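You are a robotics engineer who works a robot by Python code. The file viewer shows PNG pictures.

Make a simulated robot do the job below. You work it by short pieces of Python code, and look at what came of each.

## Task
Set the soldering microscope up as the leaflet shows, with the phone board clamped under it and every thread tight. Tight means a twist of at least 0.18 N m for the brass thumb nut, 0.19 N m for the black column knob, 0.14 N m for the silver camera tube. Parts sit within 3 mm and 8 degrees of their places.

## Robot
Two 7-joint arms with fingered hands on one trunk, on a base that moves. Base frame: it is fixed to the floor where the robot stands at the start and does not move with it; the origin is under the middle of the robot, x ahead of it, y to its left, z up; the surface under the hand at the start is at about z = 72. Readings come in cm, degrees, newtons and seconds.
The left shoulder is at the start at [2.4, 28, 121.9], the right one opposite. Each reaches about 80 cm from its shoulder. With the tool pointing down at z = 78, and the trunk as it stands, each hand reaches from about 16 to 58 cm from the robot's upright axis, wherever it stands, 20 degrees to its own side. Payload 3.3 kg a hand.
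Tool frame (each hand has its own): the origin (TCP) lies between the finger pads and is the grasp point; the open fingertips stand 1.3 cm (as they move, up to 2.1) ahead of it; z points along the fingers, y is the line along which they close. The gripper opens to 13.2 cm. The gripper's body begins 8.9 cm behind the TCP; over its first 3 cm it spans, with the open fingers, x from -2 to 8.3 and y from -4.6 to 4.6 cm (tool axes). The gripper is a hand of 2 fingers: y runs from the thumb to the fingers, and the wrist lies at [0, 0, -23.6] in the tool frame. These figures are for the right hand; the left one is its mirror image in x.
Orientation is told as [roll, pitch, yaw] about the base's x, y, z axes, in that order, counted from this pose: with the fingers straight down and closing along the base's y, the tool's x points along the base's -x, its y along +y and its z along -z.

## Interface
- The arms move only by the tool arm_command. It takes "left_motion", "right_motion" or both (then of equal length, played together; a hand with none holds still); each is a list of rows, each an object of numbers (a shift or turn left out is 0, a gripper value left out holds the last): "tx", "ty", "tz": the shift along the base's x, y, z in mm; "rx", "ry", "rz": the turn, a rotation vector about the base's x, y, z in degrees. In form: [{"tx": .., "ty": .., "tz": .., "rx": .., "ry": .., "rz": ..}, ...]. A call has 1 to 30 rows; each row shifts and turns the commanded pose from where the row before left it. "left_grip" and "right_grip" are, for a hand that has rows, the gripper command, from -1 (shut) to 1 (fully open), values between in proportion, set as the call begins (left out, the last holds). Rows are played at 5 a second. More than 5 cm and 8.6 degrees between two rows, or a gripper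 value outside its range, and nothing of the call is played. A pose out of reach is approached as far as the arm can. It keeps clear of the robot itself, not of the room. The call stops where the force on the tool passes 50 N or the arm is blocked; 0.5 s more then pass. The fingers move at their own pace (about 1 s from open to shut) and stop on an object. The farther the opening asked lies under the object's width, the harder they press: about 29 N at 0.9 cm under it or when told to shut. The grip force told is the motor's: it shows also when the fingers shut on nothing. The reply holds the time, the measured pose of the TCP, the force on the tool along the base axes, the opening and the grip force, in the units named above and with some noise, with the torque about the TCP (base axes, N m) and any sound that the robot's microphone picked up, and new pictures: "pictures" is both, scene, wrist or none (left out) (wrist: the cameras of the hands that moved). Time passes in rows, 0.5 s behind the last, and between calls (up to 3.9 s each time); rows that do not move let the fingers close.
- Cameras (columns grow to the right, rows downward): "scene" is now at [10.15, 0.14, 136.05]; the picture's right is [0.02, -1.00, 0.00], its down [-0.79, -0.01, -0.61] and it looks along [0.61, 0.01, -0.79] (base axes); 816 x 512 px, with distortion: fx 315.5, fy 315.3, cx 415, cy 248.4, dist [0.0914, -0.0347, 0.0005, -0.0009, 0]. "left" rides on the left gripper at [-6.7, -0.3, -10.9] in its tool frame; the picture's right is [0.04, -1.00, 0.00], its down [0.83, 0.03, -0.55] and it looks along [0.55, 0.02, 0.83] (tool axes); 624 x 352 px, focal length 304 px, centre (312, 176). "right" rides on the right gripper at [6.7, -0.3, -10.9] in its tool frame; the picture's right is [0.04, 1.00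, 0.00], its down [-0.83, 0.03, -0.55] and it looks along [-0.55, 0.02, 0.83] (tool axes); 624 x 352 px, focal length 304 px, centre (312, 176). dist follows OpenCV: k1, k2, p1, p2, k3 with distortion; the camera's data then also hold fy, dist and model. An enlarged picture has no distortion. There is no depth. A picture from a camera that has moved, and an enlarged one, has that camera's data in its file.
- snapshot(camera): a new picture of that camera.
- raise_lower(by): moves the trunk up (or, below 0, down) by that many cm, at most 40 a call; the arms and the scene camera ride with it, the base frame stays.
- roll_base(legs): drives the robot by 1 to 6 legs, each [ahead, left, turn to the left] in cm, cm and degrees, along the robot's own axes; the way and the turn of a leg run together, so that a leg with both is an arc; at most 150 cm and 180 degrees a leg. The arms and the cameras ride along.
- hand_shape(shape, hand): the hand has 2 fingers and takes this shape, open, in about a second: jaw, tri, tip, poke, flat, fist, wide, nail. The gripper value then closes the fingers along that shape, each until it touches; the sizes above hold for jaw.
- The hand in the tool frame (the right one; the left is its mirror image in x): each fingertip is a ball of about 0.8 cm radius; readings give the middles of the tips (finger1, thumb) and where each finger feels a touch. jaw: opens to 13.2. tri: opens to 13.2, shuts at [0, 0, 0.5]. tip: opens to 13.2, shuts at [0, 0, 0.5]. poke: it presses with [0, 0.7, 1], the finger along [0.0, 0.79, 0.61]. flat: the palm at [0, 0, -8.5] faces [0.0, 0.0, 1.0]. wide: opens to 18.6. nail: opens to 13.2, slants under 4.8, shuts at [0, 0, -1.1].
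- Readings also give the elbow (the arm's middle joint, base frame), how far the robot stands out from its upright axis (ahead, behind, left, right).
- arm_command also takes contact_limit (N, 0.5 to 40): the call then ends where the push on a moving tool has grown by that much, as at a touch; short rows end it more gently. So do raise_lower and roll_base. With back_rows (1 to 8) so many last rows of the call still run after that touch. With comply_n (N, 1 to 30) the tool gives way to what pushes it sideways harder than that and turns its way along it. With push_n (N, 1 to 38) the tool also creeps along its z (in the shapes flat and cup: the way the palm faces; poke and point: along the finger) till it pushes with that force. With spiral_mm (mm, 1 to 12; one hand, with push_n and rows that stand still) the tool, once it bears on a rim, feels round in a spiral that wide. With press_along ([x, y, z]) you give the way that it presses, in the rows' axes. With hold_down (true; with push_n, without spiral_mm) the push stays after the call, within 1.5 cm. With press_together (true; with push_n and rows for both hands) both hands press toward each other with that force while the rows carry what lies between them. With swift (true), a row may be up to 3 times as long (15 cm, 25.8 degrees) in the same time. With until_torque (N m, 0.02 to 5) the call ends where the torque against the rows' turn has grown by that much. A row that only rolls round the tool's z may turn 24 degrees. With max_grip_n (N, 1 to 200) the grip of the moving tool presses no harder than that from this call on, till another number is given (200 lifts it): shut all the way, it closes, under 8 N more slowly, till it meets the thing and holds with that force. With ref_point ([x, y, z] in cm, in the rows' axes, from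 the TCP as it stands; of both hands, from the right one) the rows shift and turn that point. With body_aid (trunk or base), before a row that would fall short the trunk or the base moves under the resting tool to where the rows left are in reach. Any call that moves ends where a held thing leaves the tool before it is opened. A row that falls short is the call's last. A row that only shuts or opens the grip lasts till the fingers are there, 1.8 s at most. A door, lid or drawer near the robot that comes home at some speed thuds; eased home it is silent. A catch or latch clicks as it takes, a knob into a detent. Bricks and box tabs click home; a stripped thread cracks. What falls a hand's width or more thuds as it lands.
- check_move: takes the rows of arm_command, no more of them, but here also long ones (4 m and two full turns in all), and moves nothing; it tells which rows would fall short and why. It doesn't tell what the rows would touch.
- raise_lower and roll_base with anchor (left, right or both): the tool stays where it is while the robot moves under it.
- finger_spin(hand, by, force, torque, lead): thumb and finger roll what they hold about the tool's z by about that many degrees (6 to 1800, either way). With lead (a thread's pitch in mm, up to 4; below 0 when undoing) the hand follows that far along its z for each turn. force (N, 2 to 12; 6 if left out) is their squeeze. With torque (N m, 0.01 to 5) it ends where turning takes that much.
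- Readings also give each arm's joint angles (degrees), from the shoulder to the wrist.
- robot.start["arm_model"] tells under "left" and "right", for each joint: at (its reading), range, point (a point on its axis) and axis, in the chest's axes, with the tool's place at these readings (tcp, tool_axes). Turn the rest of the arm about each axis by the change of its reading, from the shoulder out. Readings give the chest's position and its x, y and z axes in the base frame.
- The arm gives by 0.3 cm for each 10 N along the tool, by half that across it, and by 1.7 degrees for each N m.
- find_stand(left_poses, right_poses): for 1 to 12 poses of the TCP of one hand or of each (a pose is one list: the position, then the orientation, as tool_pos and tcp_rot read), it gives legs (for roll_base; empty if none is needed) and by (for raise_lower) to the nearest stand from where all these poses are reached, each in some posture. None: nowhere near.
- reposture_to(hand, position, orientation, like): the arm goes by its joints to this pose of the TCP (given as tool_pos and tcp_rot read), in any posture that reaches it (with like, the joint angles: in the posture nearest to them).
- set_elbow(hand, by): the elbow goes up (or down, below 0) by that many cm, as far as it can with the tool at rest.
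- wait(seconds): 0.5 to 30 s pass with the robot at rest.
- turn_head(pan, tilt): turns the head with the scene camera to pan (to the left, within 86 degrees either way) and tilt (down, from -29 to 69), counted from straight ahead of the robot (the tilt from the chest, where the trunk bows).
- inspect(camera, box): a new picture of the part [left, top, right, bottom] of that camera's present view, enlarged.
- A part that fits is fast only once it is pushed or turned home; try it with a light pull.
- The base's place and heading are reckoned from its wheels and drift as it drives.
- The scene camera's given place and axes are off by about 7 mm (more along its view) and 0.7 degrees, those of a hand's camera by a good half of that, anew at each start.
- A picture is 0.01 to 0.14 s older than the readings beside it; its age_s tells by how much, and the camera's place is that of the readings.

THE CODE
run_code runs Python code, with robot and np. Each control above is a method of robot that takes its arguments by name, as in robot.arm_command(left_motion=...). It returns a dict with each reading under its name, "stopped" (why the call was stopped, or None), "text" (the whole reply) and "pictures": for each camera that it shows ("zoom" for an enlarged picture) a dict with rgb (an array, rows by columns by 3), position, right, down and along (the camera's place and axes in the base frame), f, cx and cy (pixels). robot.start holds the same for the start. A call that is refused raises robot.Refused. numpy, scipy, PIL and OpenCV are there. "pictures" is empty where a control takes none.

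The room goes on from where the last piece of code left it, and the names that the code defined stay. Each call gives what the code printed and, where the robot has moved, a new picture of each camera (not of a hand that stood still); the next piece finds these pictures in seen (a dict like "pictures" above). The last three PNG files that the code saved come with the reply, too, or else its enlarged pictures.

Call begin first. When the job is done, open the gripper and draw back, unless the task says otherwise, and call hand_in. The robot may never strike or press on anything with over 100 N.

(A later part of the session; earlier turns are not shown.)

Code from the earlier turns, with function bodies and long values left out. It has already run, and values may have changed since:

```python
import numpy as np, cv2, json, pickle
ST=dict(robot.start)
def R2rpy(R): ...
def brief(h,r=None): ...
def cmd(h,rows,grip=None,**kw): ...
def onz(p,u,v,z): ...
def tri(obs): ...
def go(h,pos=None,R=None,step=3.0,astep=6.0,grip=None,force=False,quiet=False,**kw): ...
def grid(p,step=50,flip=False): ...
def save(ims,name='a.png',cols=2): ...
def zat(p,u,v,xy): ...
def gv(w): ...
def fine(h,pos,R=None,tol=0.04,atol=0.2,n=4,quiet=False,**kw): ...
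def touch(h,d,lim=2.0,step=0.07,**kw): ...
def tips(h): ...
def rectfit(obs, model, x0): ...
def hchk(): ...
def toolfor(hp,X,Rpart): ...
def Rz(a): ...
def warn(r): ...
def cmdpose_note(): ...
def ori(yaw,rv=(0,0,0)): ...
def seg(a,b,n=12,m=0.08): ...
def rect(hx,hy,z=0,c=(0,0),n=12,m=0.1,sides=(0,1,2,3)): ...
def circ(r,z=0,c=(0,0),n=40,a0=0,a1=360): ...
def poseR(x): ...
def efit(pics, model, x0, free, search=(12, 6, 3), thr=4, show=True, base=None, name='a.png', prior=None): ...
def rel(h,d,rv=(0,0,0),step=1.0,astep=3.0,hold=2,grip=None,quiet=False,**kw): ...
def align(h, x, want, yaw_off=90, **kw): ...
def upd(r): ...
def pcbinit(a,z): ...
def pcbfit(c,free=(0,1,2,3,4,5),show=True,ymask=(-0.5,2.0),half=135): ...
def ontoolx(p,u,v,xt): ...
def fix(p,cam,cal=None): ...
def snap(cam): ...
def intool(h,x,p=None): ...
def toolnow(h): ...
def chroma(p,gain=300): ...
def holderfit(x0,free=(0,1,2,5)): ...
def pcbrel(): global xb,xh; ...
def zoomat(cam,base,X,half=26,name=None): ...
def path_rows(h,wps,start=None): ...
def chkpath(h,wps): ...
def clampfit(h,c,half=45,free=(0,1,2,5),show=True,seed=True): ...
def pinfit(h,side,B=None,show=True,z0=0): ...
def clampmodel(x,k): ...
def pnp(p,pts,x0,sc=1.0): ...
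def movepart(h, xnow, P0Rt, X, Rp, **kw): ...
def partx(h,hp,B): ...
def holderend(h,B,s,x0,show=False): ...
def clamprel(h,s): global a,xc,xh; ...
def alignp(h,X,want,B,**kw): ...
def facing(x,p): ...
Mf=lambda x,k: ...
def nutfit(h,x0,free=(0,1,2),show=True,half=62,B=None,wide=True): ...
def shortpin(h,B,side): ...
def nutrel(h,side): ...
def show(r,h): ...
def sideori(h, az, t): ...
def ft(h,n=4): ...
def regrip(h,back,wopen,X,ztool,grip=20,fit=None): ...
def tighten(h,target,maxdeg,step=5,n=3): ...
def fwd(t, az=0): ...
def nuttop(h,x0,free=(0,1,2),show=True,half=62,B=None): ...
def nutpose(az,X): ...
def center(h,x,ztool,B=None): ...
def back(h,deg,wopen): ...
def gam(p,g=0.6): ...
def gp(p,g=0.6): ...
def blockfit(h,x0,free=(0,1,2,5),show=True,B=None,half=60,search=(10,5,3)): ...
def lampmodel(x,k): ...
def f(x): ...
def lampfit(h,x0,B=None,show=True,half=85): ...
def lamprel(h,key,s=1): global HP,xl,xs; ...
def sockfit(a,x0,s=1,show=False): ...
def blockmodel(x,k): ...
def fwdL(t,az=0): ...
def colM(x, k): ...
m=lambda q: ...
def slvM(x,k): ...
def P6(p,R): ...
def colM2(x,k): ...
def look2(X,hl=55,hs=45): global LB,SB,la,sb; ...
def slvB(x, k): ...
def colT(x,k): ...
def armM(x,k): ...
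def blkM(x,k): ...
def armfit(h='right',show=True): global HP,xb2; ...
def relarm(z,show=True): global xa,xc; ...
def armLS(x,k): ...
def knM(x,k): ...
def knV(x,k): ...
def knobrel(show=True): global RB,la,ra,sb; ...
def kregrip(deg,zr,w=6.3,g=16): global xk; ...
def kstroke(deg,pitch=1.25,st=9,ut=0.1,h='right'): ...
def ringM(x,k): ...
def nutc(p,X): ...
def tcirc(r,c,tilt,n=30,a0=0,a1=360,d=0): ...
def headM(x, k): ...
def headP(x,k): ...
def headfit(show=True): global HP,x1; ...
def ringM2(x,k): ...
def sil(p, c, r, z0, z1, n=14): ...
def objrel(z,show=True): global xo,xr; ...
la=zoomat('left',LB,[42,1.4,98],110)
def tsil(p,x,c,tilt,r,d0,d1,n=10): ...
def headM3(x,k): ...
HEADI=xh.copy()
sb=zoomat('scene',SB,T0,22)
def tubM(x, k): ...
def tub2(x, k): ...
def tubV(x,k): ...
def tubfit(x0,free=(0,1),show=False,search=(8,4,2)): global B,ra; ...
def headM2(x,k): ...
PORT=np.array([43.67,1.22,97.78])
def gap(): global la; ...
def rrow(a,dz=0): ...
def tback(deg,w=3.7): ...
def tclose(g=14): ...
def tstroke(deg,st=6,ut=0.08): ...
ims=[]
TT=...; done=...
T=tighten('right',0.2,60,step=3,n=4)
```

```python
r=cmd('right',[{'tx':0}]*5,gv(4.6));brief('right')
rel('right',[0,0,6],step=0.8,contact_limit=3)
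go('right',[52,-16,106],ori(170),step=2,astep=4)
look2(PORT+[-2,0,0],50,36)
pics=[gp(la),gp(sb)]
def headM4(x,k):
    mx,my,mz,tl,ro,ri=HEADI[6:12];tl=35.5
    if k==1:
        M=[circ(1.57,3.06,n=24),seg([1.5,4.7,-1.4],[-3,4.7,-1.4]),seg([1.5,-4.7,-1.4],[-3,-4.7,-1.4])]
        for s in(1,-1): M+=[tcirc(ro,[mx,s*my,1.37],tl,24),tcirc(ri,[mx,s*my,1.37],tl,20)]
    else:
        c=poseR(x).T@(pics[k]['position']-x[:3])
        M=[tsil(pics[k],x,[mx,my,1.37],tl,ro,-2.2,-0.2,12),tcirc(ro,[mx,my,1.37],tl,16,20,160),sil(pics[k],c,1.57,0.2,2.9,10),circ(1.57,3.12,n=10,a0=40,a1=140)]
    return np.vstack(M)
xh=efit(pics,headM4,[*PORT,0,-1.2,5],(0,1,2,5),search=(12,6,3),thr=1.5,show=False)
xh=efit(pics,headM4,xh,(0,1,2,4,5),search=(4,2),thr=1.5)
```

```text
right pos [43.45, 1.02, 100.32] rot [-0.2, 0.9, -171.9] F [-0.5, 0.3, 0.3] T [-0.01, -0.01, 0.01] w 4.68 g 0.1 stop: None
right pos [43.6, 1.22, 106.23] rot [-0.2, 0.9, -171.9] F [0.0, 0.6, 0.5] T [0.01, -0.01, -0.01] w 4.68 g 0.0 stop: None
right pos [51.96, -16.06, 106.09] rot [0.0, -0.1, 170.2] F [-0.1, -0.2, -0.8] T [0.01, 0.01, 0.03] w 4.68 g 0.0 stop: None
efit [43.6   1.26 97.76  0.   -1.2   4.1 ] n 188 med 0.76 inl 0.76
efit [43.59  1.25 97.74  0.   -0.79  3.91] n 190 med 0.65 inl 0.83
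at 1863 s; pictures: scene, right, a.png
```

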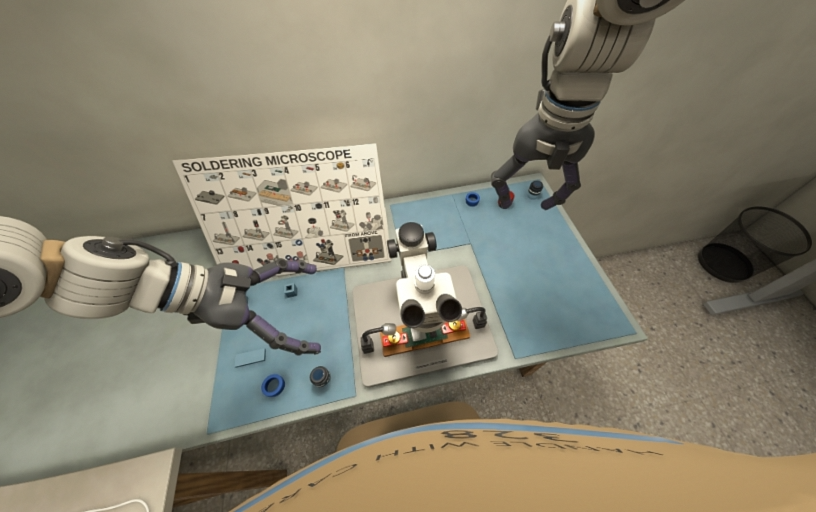

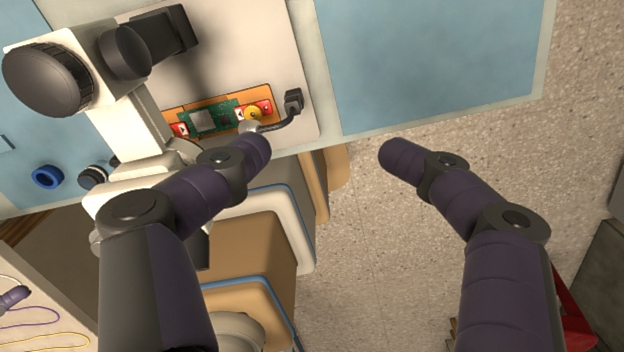

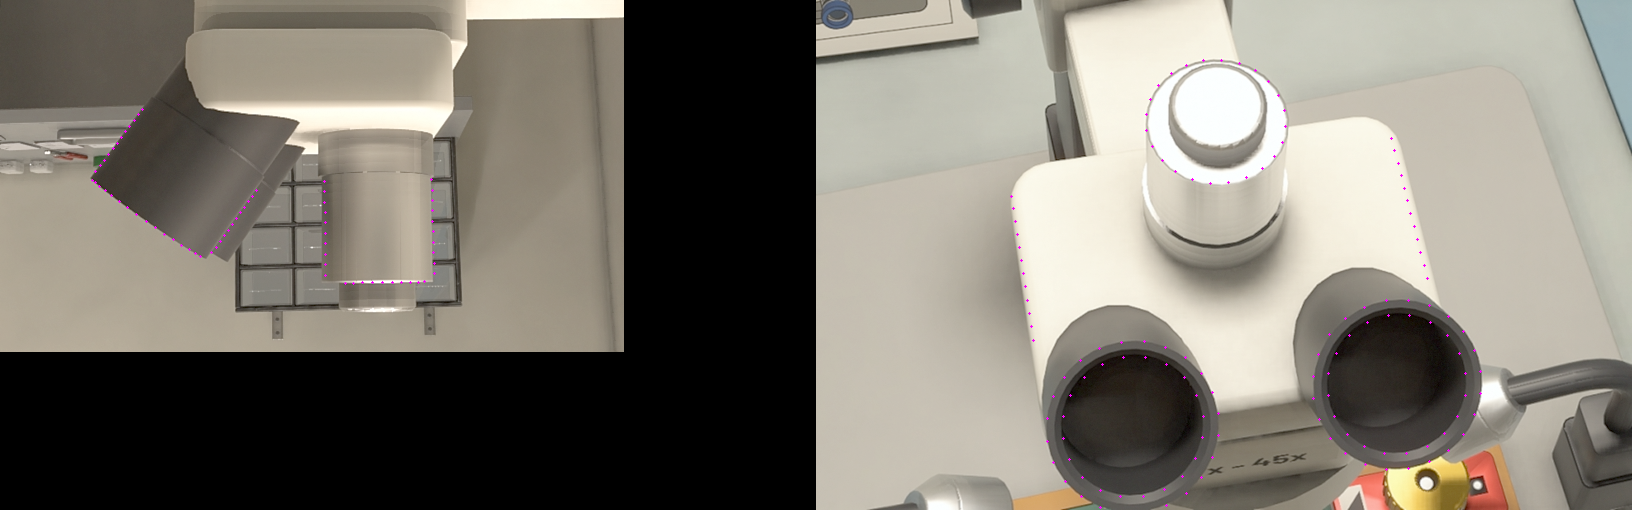

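```python
GH=xh[:3]+poseR(xh)@np.array([-1.45,0,-2.2]);Rk=ori(183.9,Rz(7)@[0,-0.8,0])
go('right',GH+[0.2,-0.1,11],Rk,step=2,astep=4,grip=gv(11.6))
go('right',GH+[0.2,-0.1,4],Rk,step=1,contact_limit=3)
RB=snap('right');ra=zoomat('right',RB,GH+[-1,0,2],140)
def headR(x,k):
    mx,my,mz,tl,ro,ri=HEADI[6:12];tl=35.5
    return np.vstack([circ(1.57,3.06,n=30),seg([1,4.7,-1.4],[-2,4.7,-1.4]),seg([1,-4.7,-1.4],[-2,-4.7,-1.4])]+[tcirc(ro,[mx,s*my,1.37],tl,20,90,270) for s in(1,-1)]+[tsil(ra,x,[mx,s*my,1.37],tl,ro,-2,-0.2) for s in(1,-1)])
x1=efit([gp(ra)],headR,xh[:6],(0,1,5),search=(10,5,2),thr=1.5)
GH=x1[:3]+poseR(x1)@np.array([-1.45,0,-2.2]);P0,Rt=RB['tool'];print(Rt.T@(GH-P0),R2rpy(Rt))
```

```text
right pos [42.34, 0.95, 106.5] rot [-0.1, 1.1, -176.3] F [0.1, -0.1, 0.2] T [-0.01, 0.01, 0.01] w 11.3 g 0.1 stop: None
right pos [42.51, 1.04, 99.5] rot [0.2, 0.9, -176.3] F [-0.1, -0.4, 0.1] T [0.05, -0.03, -0.02] w 11.3 g 0.0 stop: None
efit [43.39  1.25 97.74  0.   -0.79  4.  ] n 125 med 0.6 inl 0.84
[-0.34  0.01  3.9 ] [   0.15    0.88 -176.24]
at 1869 s; pictures: scene, right, a.png
```

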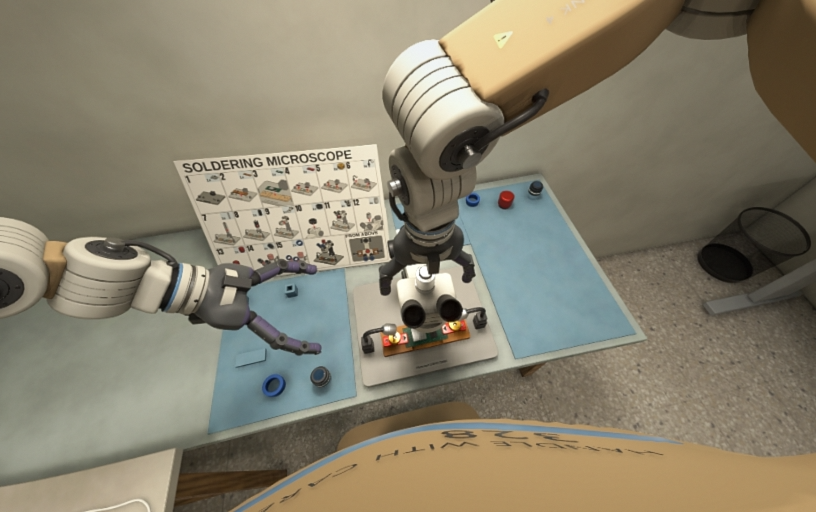

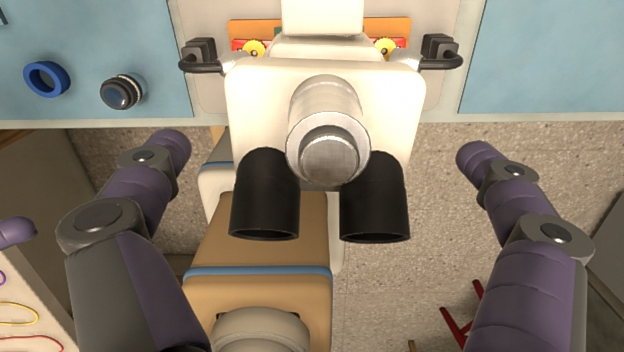

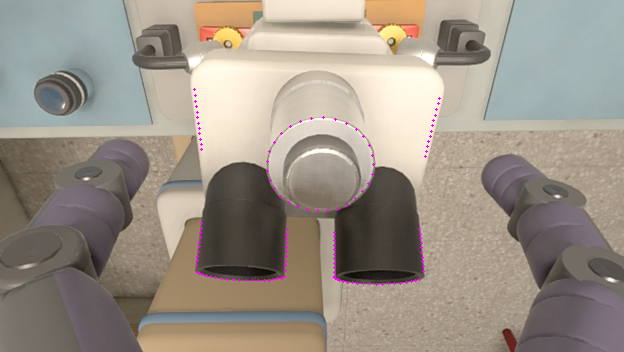

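```python
alignp('right',GH,[0,-0.03,0.45],RB,step=0.6,contact_limit=3)
cmd('right',[{'tx':0}]*8,-1,max_grip_n=5);cmd('right',[{'tx':0}]*3,-1,max_grip_n=12);brief('right')
def hy():
    global x1
    RB=snap('right');globals()['ra']=zoomat('right',RB,GH+[-1,0,2],160);x1=efit([gp(ra)],headR,x1,(0,1,5),search=(8,4,2),thr=1.5,show=False)
    SB=snap('scene');sb=zoomat('scene',SB,PORT+[-3,0,0],36)
    x2=efit([gp(sb)],lambda x,k:np.vstack([tcirc(r,[-6.15,s*2.9,1.37],35.5,24) for s in(1,-1) for r in(1.86,1.52)]),np.r_[PORT,0,-0.8,x1[5]],(0,1,5),search=(8,4,2),thr=1.5,show=False)
hy()
r=cmd('right',[{'rz':0.5}]*7+[{'tx':0}]*3,until_torque=0.35);warn(r);brief('right');hy()
```

```text
right pos [42.04, 0.97, 95.89] rot [0.2, 0.9, -176.3] F [-0.6, -0.1, -0.1] T [-0.02, 0.01, -0.03] w 11.3 g 0.0 stop: None
right pos [42.06, 0.95, 95.89] rot [0.1, 0.9, -176.3] F [-0.5, -1.1, 0.3] T [0.02, -0.02, 0.04] w 8.95 g 12.3 stop: None
efit [43.54  1.23 97.74  0.   -0.79  4.31] n 110 med 0.46 inl 0.85
efit [43.54  1.25 97.78  0.   -0.8   3.76] n 95 med 0.52 inl 0.85
right pos [42.08, 0.99, 95.89] rot [0.3, 0.6, -172.7] F [-0.4, -1.7, -0.5] T [0.01, 0.02, 0.01] w 8.95 g 12.0 stop: None
efit [43.33  1.38 97.74  0.   -0.79  7.57] n 114 med 0.41 inl 0.71
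efit [43.58  1.26 97.78  0.   -0.8   7.93] n 69 med 1.1 inl 0.64
at 1878 s; pictures: scene, right, 2665_zoom.png, 2668_zoom.png, 2670_zoom.png
```

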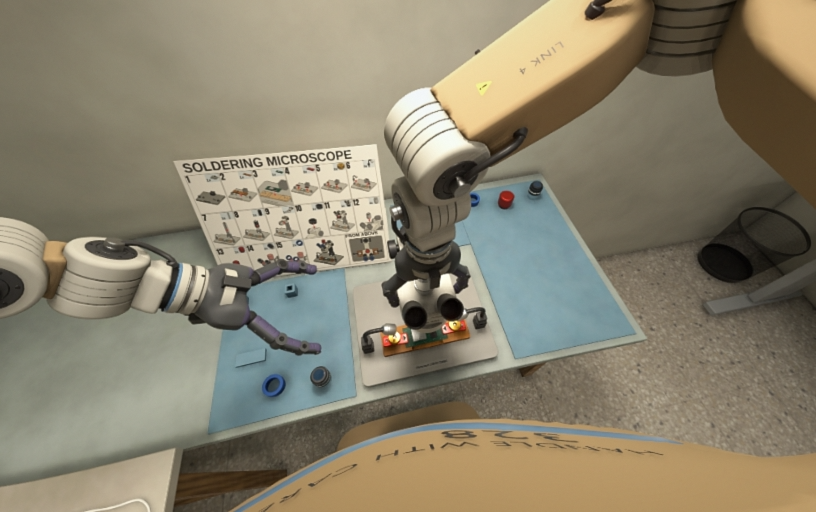

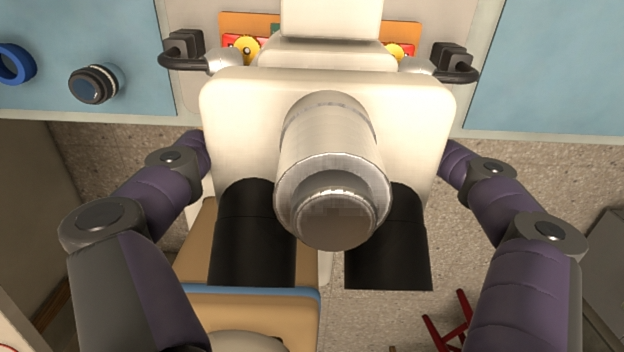

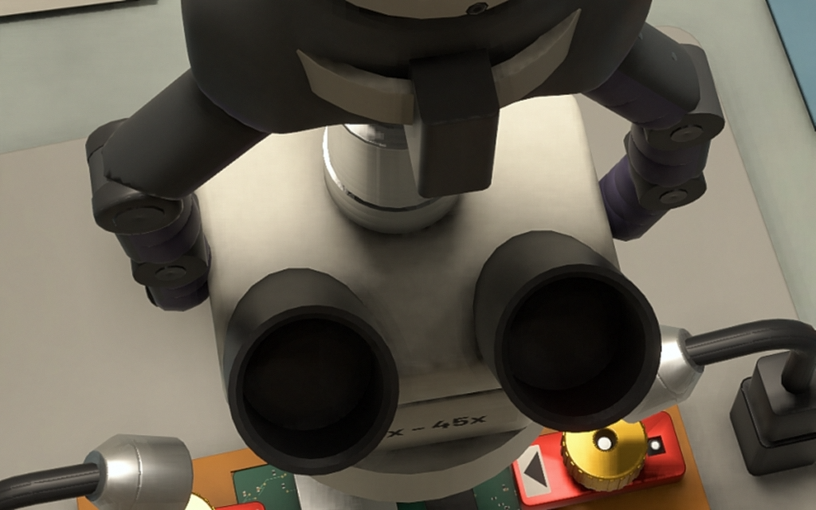

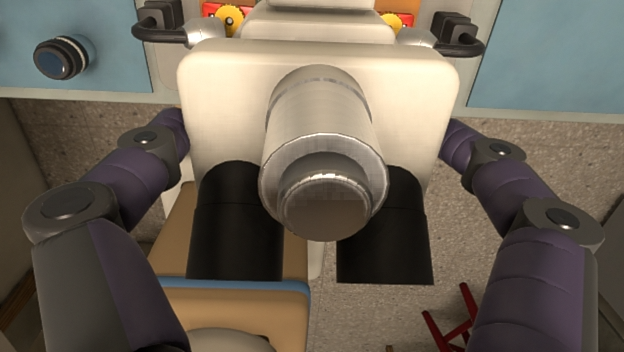

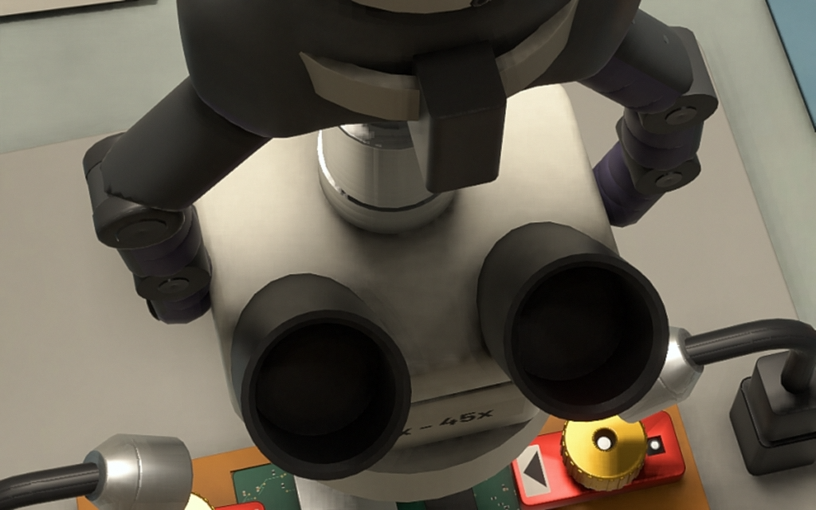

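```python
r=cmd('right',[{'tx':0}]*6,gv(11.6));brief('right')
rel('right',[0,0,11.5],step=0.8,contact_limit=3)
go('right',[54,-20,107],ori(170),step=2,astep=4)
go('left',[39,36,108],sideori('left',-83,10),step=2,astep=4)
x,y,h=ST['robot x, y, heading'];d=Rz(-h)@np.array([13.5-x,-13-y,0])
r=upd(robot.roll_base(legs=[[float(d[0]),float(d[1]),0]]));print(r['stopped'],ST['robot x, y, heading'],ST['stands out']);brief('left');brief('right')
upd(robot.turn_head(pan=-10,tilt=48));print(ST['chest position'])
```

```text
right pos [42.09, 1.02, 95.89] rot [0.3, 0.6, -172.6] F [0.3, 0.0, 0.2] T [0.04, 0.01, -0.01] w 11.67 g 0.1 stop: None
right pos [42.21, 1.01, 107.6] rot [0.3, 0.7, -172.7] F [0.1, -0.2, 0.1] T [-0.02, -0.03, -0.02] w 11.67 g 0.1 stop: None
right pos [53.95, -19.96, 106.9] rot [-0.3, -0.1, 170.1] F [-0.1, -1.0, 1.2] T [-0.03, 0.03, 0.01] w 11.67 g 0.0 stop: None
left pos [38.94, 36.15, 108.03] rot [0.2, 10.4, 97.1] F [-0.2, -0.2, 0.2] T [0.03, 0.03, 0.02] w 12.05 g 0.1 stop: None
None [13.58, -12.56, 6.7] [50.4, 29.6, 56.0, 49.8]
left pos [43.41, 18.46, 108.11] rot [0.1, 10.3, 97.0] F [-1.2, 0.8, 0.9] T [0.0, 0.0, 0.0] w 12.05 g 0.0 stop: None
right pos [57.96, -37.57, 106.69] rot [-0.3, -0.1, 169.8] F [0.1, -0.1, -0.3] T [0.0, 0.02, 0.01] w 11.67 g 0.0 stop: None
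[13.95, -12.6, 132.38]
at 1895 s; pictures: scene, right, left
```

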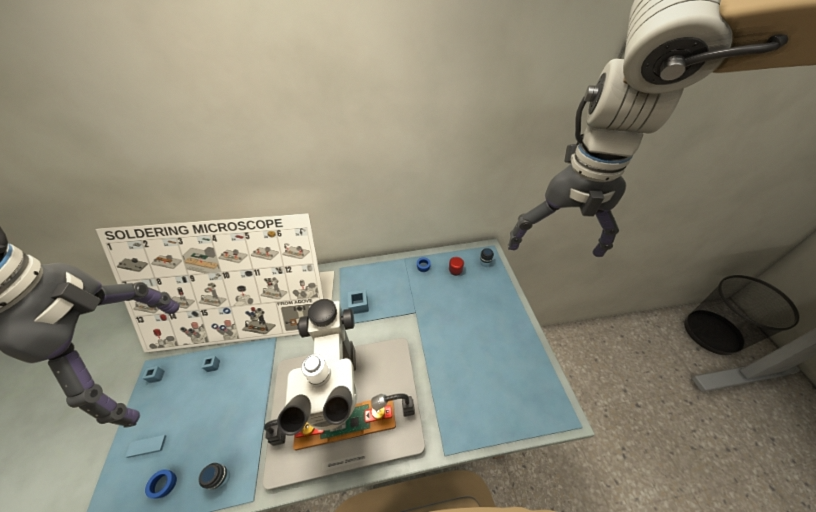

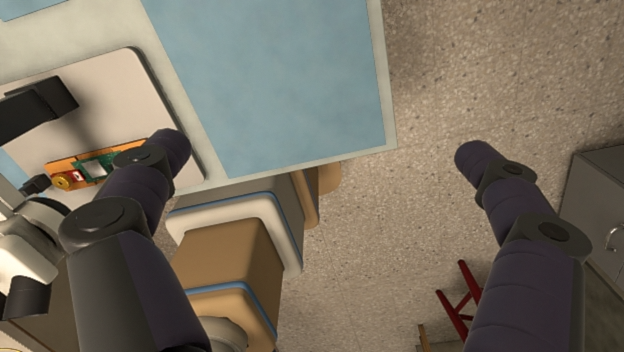

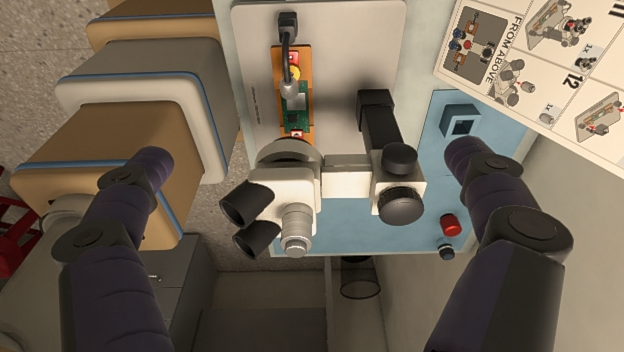

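```python
go('left',[38,33,110],ori(97),step=2,astep=4)
go('right',[66,-30,107],fwd(30,0),step=2,astep=4,grip=gv(6.2))
r=upd(robot.raise_lower(by=-19));print(r['stopped']);brief('left');brief('right')
go('right',[76,-28,87],fwd(38,0),step=1.5,astep=4)
F1=snap('right');SB=snap('scene')
f1=[zoomat('right',F1,X,42) for X in([81.5,-27.5,75],[85,-37.5,76],[82,-17,74])]
g1=[zoomat('scene',SB,X,22) for X in([81.5,-27.5,75],[85,-37.5,76],[82,-17,74])]
save(f1,'a.png',cols=3);save(g1,'b.png',cols=3)
```

```text
left pos [38.04, 32.93, 110.11] rot [-0.2, 0.1, 96.9] F [0.4, -0.4, 0.6] T [0.01, -0.02, -0.02] w 12.05 g 0.0 stop: None
right pos [65.89, -30.18, 106.83] rot [0.0, 30.1, 180.1] F [-0.1, 0.3, -0.4] T [-0.01, 0.02, 0.01] w 6.19 g 0.1 stop: None
None
left pos [37.94, 33.0, 91.1] rot [-0.2, 0.1, 96.9] F [0.3, -0.3, -0.5] T [-0.01, 0.0, -0.01] w 12.05 g 0.0 stop: None
right pos [65.82, -30.19, 88.0] rot [0.1, 30.1, 180.1] F [-0.9, 0.3, -0.3] T [0.02, 0.02, 0.0] w 6.19 g 0.0 stop: None
right pos [75.95, -28.1, 86.79] rot [0.3, 37.5, 179.8] F [-0.4, -0.1, -1.1] T [-0.02, -0.04, -0.02] w 6.19 g 0.1 stop: None
at 1906 s; pictures: scene, right, left, a.png
```

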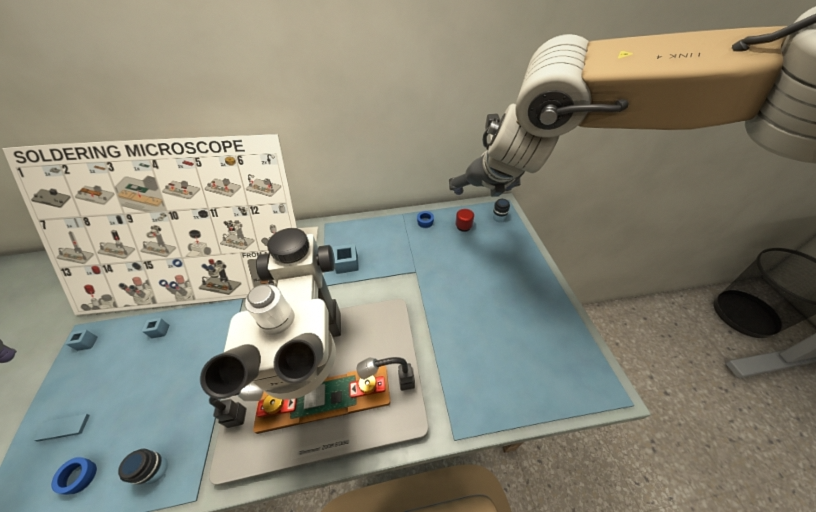

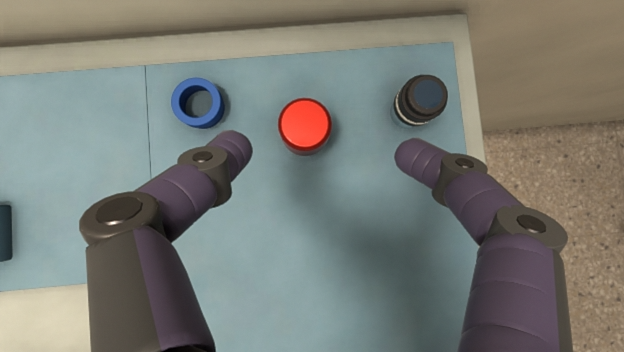

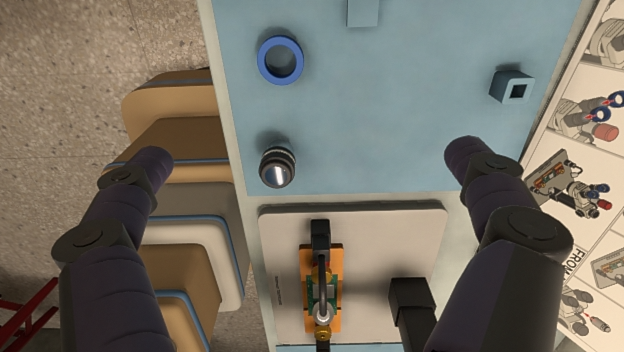

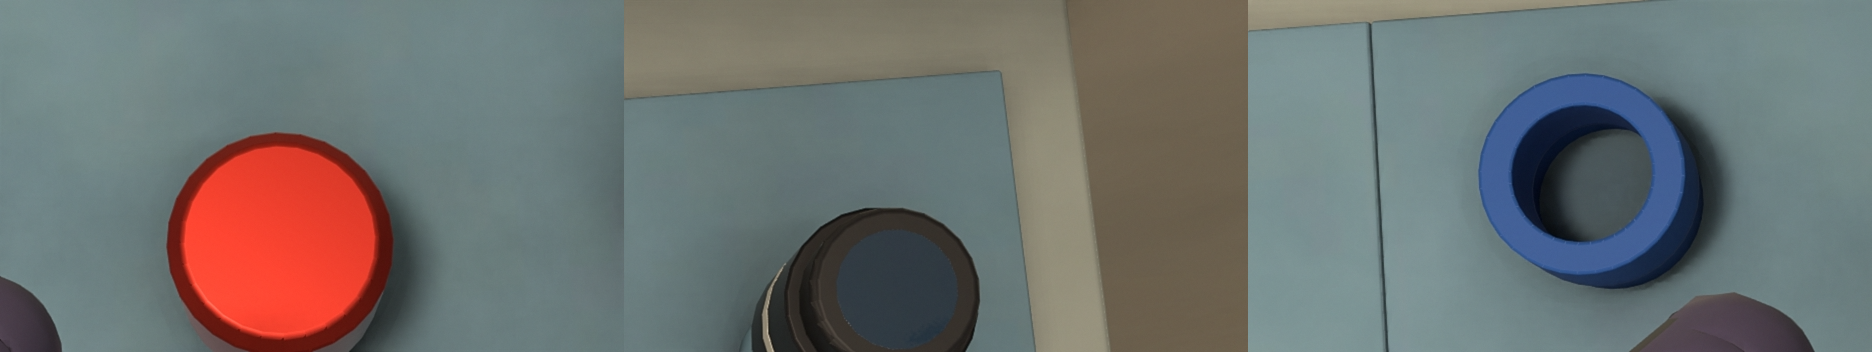

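```python
Pc=onz(F1,305,123,77.2);Pe=onz(F1,429,94,78.5);Pu=onz(F1,197,101,74.6);print(Pc,Pe,Pu)
f1=[zoomat('right',F1,X-[0,0,1.5],42) for X in(Pc,Pe,Pu)]
g1=[zoomat('scene',SB,np.r_[X[:2],(X[2]+72.5)/2],20) for X in(Pc,Pe,Pu)]
save([gp(f1[0]),gp(g1[0]),gp(f1[1]),gp(g1[1]),gp(f1[2]),gp(g1[2])],'a.png')
```

```text
[ 79.72 -26.9   77.2 ] [ 81.82 -35.8   78.5 ] [ 81.92 -17.76  74.6 ]
at 1906 s; pictures: a.png
```

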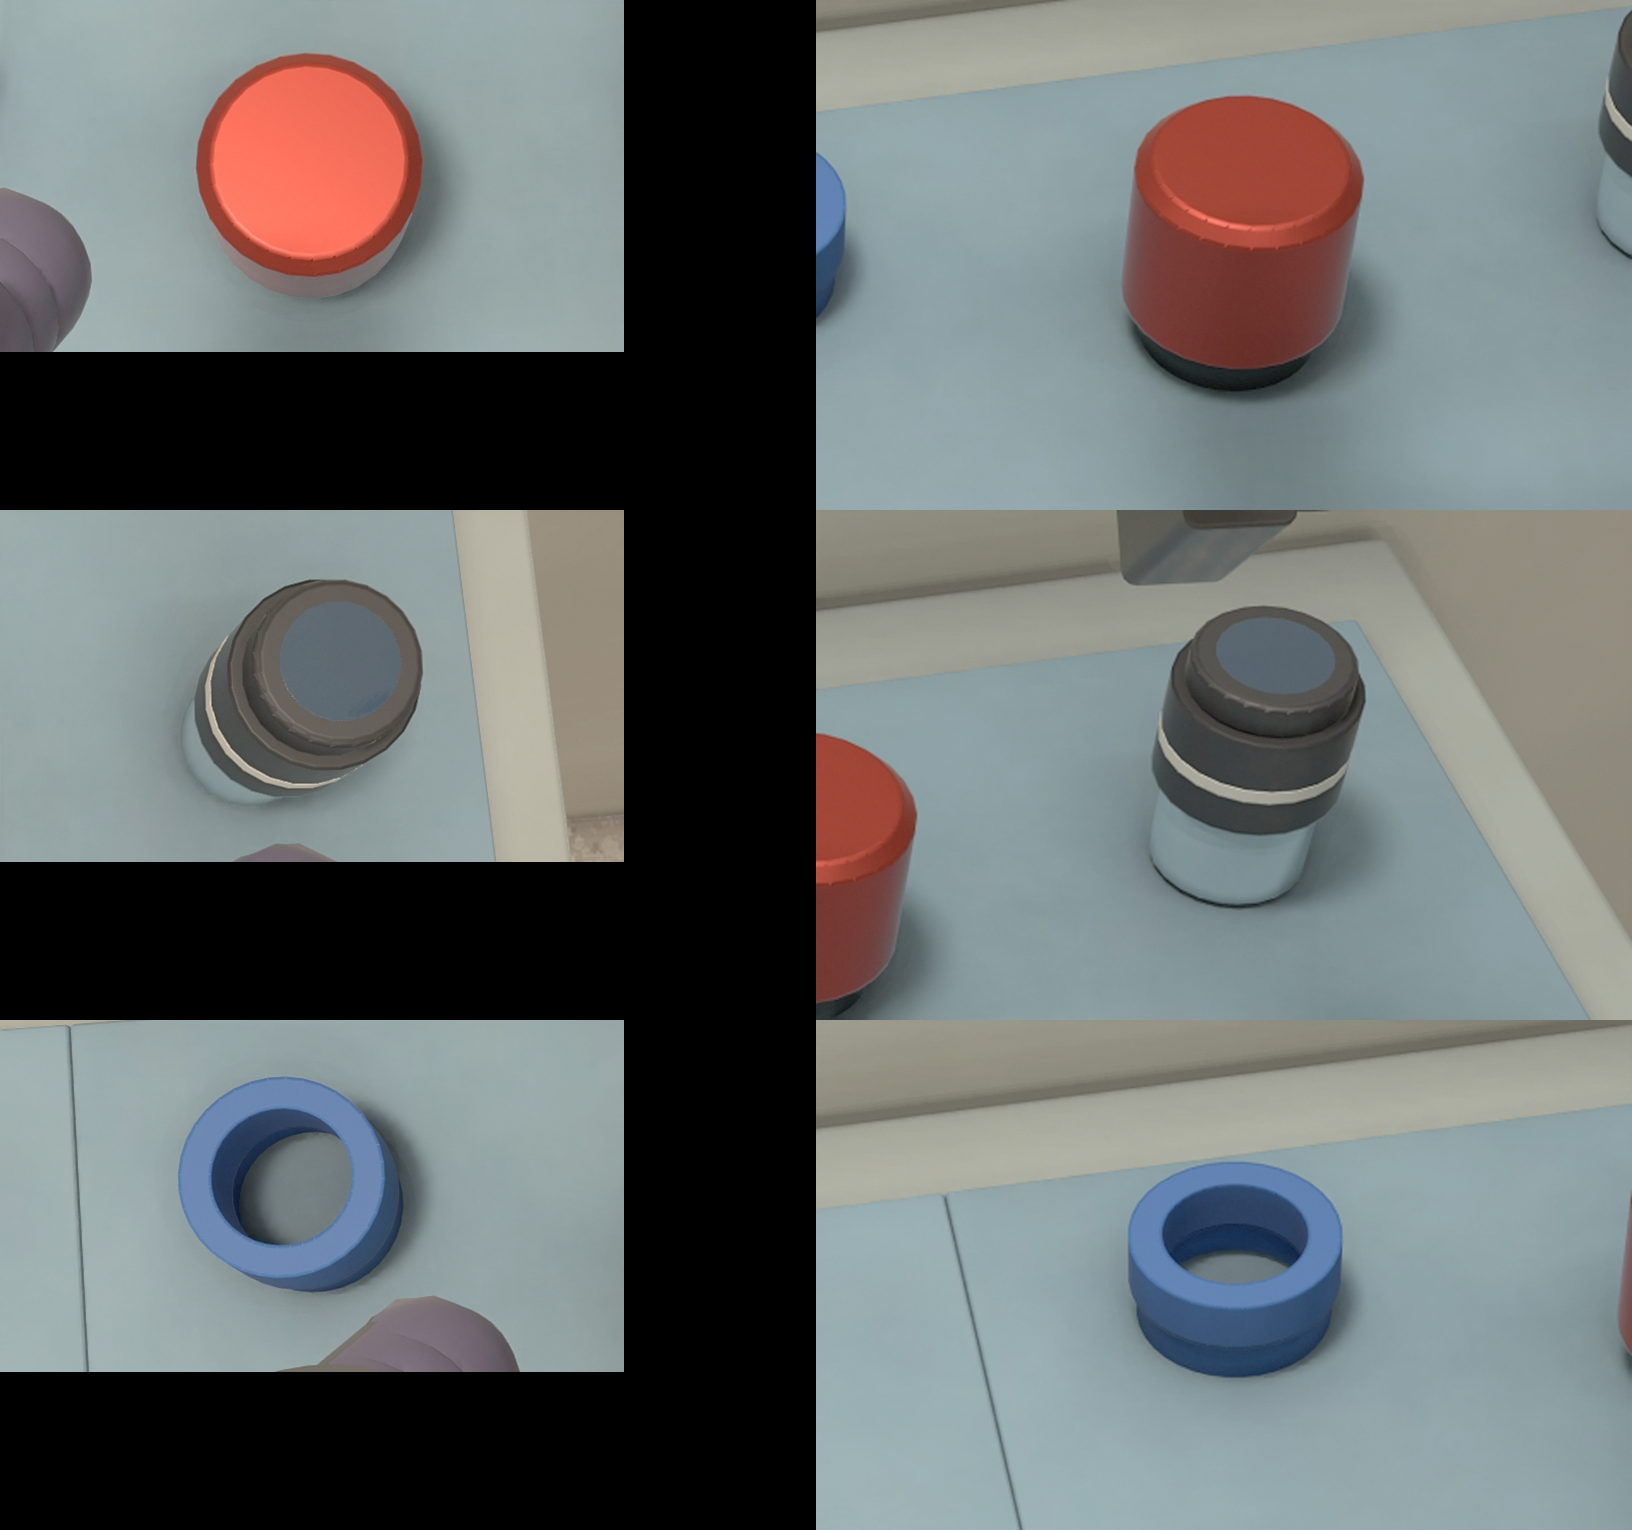

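```python
def near(pic,x,r,z,w=70,n=16,far=False):
    c=poseR(x).T@(pic['position']-x[:3]);a=np.degrees(np.arctan2(c[1],c[0]))+(180 if far else 0)
    return circ(r,z,n=n,a0=a-w,a1=a+w)
def side(pic,x,r,z0,z1,n=8):
    c=poseR(x).T@(pic['position']-x[:3]);return sil(pic,c,r,z0,z1,n)
ov=[]
pics=[gp(f1[0]),gp(g1[0])];X,e=tri([(f1[0],309,162),(g1[0],433,162)]);print(X,e)
def capM(x,k): # origin top centre
    r,zc,zb,rb,H=x[6:11];p=pics[k]
    if k==0: return np.vstack([circ(r,-zc,n=40),near(p,x,r,-zb,40)])
    return np.vstack([near(p,x,r,-zc),near(p,x,r,-zb),side(p,x,r,-zb+.2,-zc-.2),near(p,x,rb,-H,50),near(p,x,r-.25,0,50,far=True)])
CAP=efit(pics,capM,[*X,0,0,0,2.1,0.3,3.9,1.7,X[2]-72.5],(0,1,2,6,7,8,9,10),search=(10,5,3,2),thr=1.5,show=False,prior={9:0.05});ov+=efit.ov
pics=[gp(f1[1]),gp(g1[1])];X,e=tri([(f1[1],340,151),(g1[1],459,145)]);print(X,e)
def eyeM(x,k):
    rl,r1,h1,r2,h2,r3,H=x[6:13];p=pics[k]
    if k==0: return np.vstack([circ(rl,0,n=24),near(p,x,r1,-0.1,70,far=True),near(p,x,r2,-h2,50),near(p,x,r3,-H+.1,40)])
    return np.vstack([circ(rl,0,n=24),near(p,x,r2,-h1,60),near(p,x,r2,-h2),side(p,x,r2,-h2+.2,-h1-.2),side(p,x,r3,-H+.3,-h2-1.0,5),near(p,x,r3,-H+.1),side(p,x,r1,-h1+.1,-0.25,3)])
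EYE=efit(pics,eyeM,[*X,0,0,0,1.1,1.55,0.9,1.8,3.3,1.47,X[2]-72.5],(0,1,2,6,7,8,9,10,11,12),search=(8,5,3,2),thr=1.5,show=False);ov+=efit.ov
pics=[gp(f1[2]),gp(g1[2])];X,e=tri([(f1[2],282,157),(g1[2],419,215)]);print(X,e)
def cupM(x,k):
    ro,ri,h1,r2,H=x[6:11];p=pics[k]
    if k==0: return np.vstack([circ(ro,0,n=36),circ(ri,0,n=30),near(p,x,r2,-H,50)])
    return np.vstack([circ(ro,0,n=36),circ(ri,0,n=30),near(p,x,ro,-h1),near(p,x,r2,-H)])
CUP=efit(pics,cupM,[*X,0,0,0,2.05,1.4,1.2,1.92,X[2]-72.5],(0,1,2,6,7,8,9,10),search=(8,5,3,2),thr=1.5,show=False);ov+=efit.ov
save(ov)
```

```text
[ 79.65 -26.99  77.13] [0.10864524276202883, 0.10864524276202786]
efit [ 79.68 -26.89  77.09   0.     0.     0.     2.05   0.09   3.88   1.69   4.26] n 101 med 0.44 inl 0.83
[ 82.06 -36.18  77.81] [0.14886359321168588, 0.14886359321168974]
efit [ 82.19 -36.16  77.82   0.     0.     0.     1.28   1.36   0.75   1.81   3.3    1.57   5.15] n 132 med 0.59 inl 0.79
[ 81.72 -17.87  74.89] [0.10337395313170483, 0.10337395313170412]
efit [ 81.7  -17.95  74.88   0.     0.     0.     2.04   1.38   1.     1.65   2.45] n 138 med 0.3 inl 0.88
at 1906 s; pictures: a.png
```

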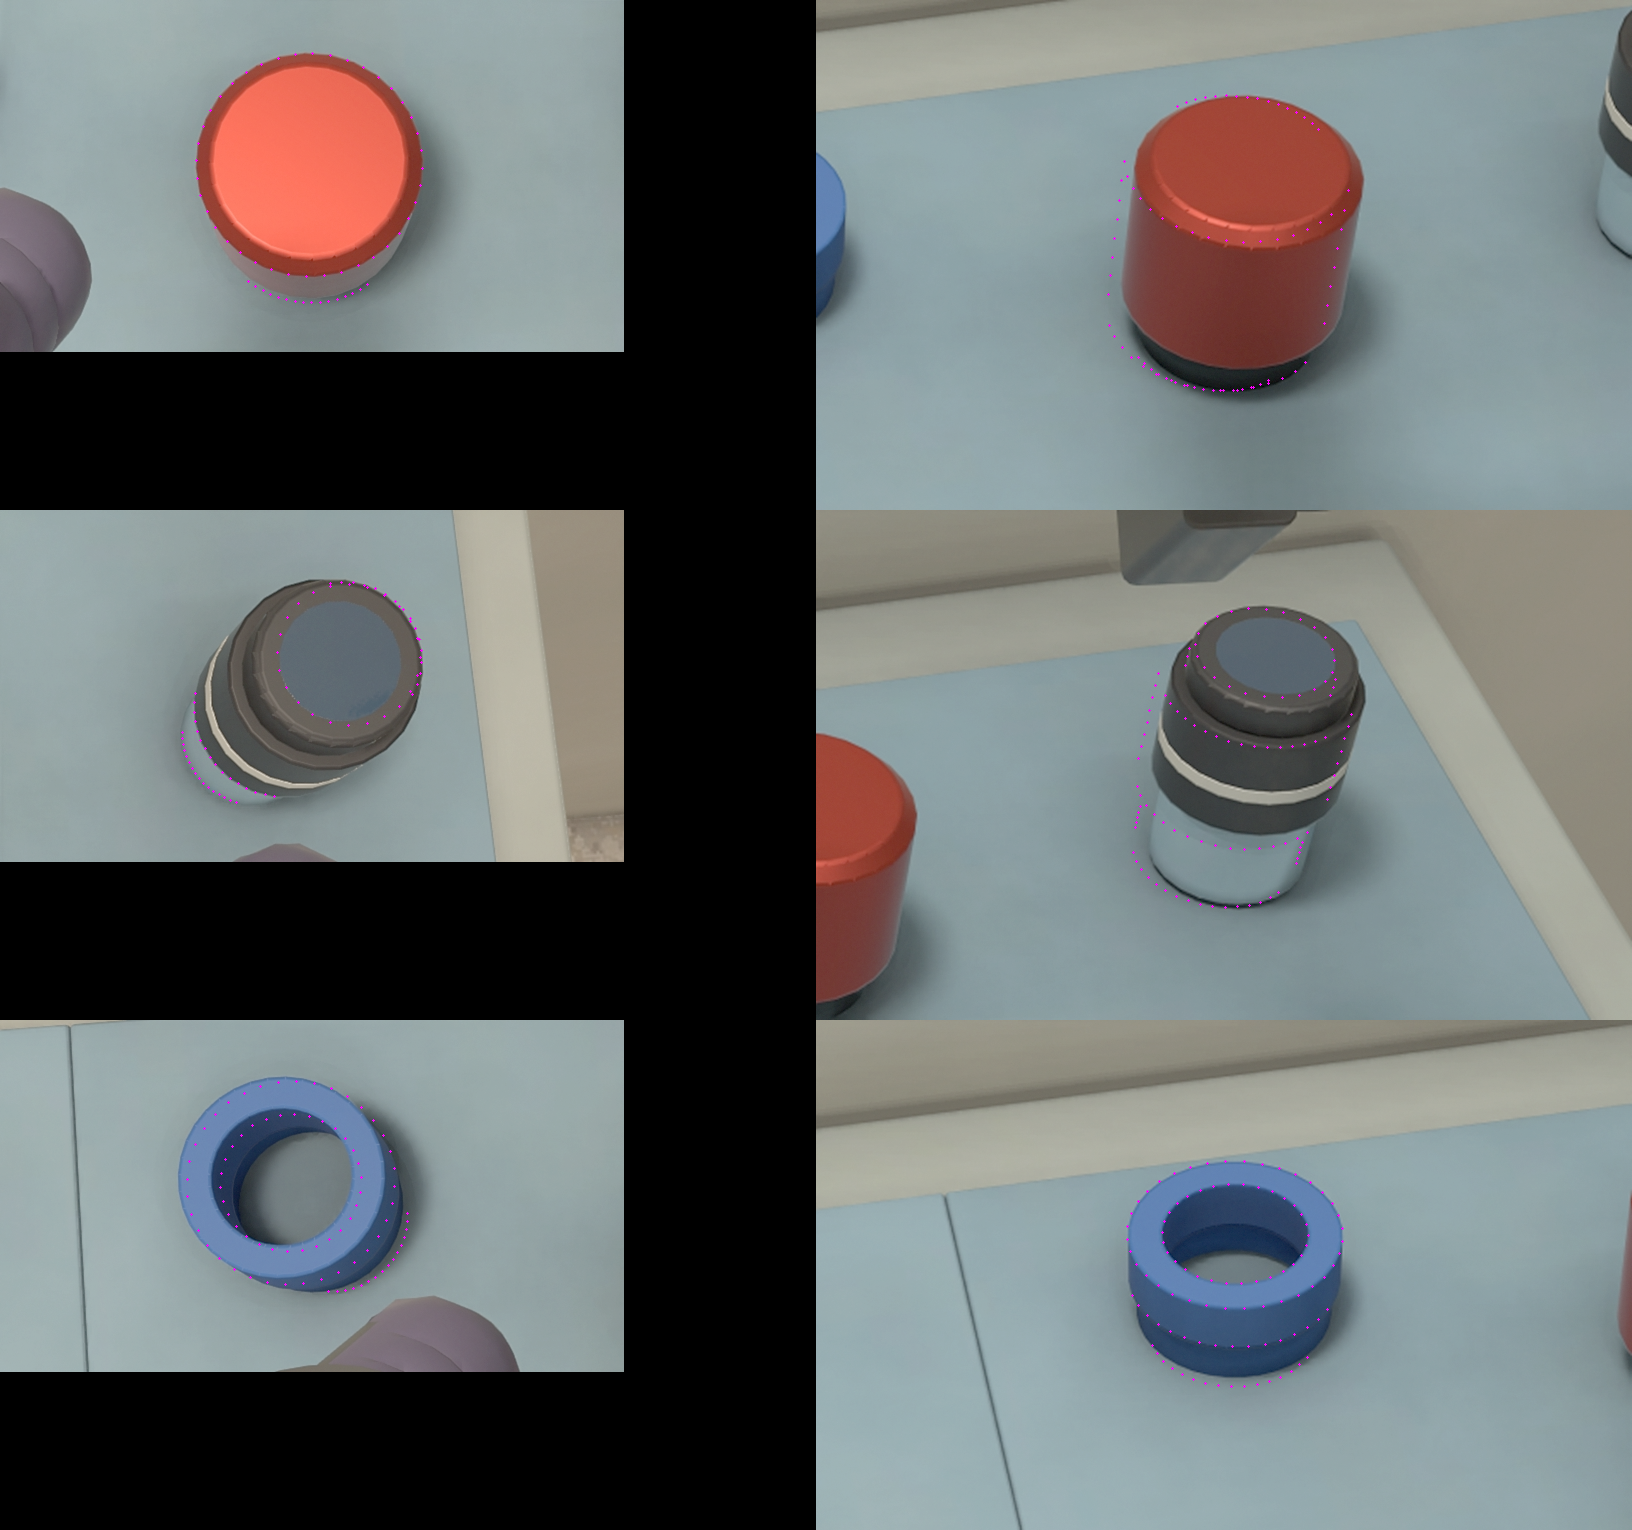

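```python
def capV(x,k): return np.vstack([circ(2.07,-0.27,n=40),circ(1.78,0,n=30)])
CAP=efit([gp(f1[0])],capV,[79.7,-26.9,76.7,0,0,0],(0,1),search=(10,5,2),thr=1.5,show=False);ov=efit.ov
def eyeV(x,k): return np.vstack([circ(1.1,0,n=30)])
EYE=efit([gp(f1[1])],eyeV,[*onz(f1[1],340,151,77.5),0,0,0],(0,1),search=(6,4,2),thr=1.5,show=False);ov+=efit.ov
def cupV(x,k): return np.vstack([circ(2.04,0,n=36),circ(1.4,0,n=30)])
CUP=efit([gp(f1[2])],cupV,[*onz(f1[2],282,157,74.5),0,0,0],(0,1),search=(6,4,2),thr=1.5,show=False);ov+=efit.ov
save(ov,cols=3)
G=np.r_[CAP[:2],75.55]
for t in(25,30,35): print(t,end=' ');R=fwd(t,0);chkpath('right',[(G+[0,0,6],R),(G,R),(G+[0,0,8],R)])
for X,z in((EYE,76),(CUP,74)):
  for t in(25,30,35):
    print(t,end=' ');R=sideori('right',0,t);G2=np.r_[X[:2],z];chkpath('right',[([68,-30,90],ori(90)),([70,-30,88],R),(G2+[0,0,6],R),(G2,R)])
```

```text
efit [ 79.79 -26.88  76.7    0.     0.     0.  ] n 69 med 0.73 inl 0.74
efit [ 82.18 -36.13  77.5    0.     0.     0.  ] n 30 med 0.19 inl 1.0
efit [ 81.92 -17.61  74.5    0.     0.     0.  ] n 66 med 0.77 inl 1.0
25 every row is in reach
30 every row is in reach
35 every row is in reach
25 every row is in reach
30 every row is in reach
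35 every row is in reach
25 right hand would fall short: row 6, 7, 8 (row 6: joint 3 at its end (1 is at the shoulder); short by 4.5 cm and 0.0 degrees; the last pose is in reach with the trunk moved by -15.0 cm; with body_aid the robot looks for a place from which the rows are in reach)
30 right hand would fall short: row 6, 7, 8 (row 6: joint 3 at its end (1 is at the shoulder); short by 2.6 cm and 0.0 degrees; the last pose is in reach with the trunk moved by -10.0 cm; with body_aid the robot looks for a place from which the rows are in reach)
35 right hand would fall short: row 8 (row 8: the arm is stretched; short by 2.7 cm and 0.0 degrees; the last pose is in reach with the trunk moved by -5.0 cm; with body_aid the robot looks for a place from which the rows are in reach)
at 1906 s; pictures: scene, a.png
```

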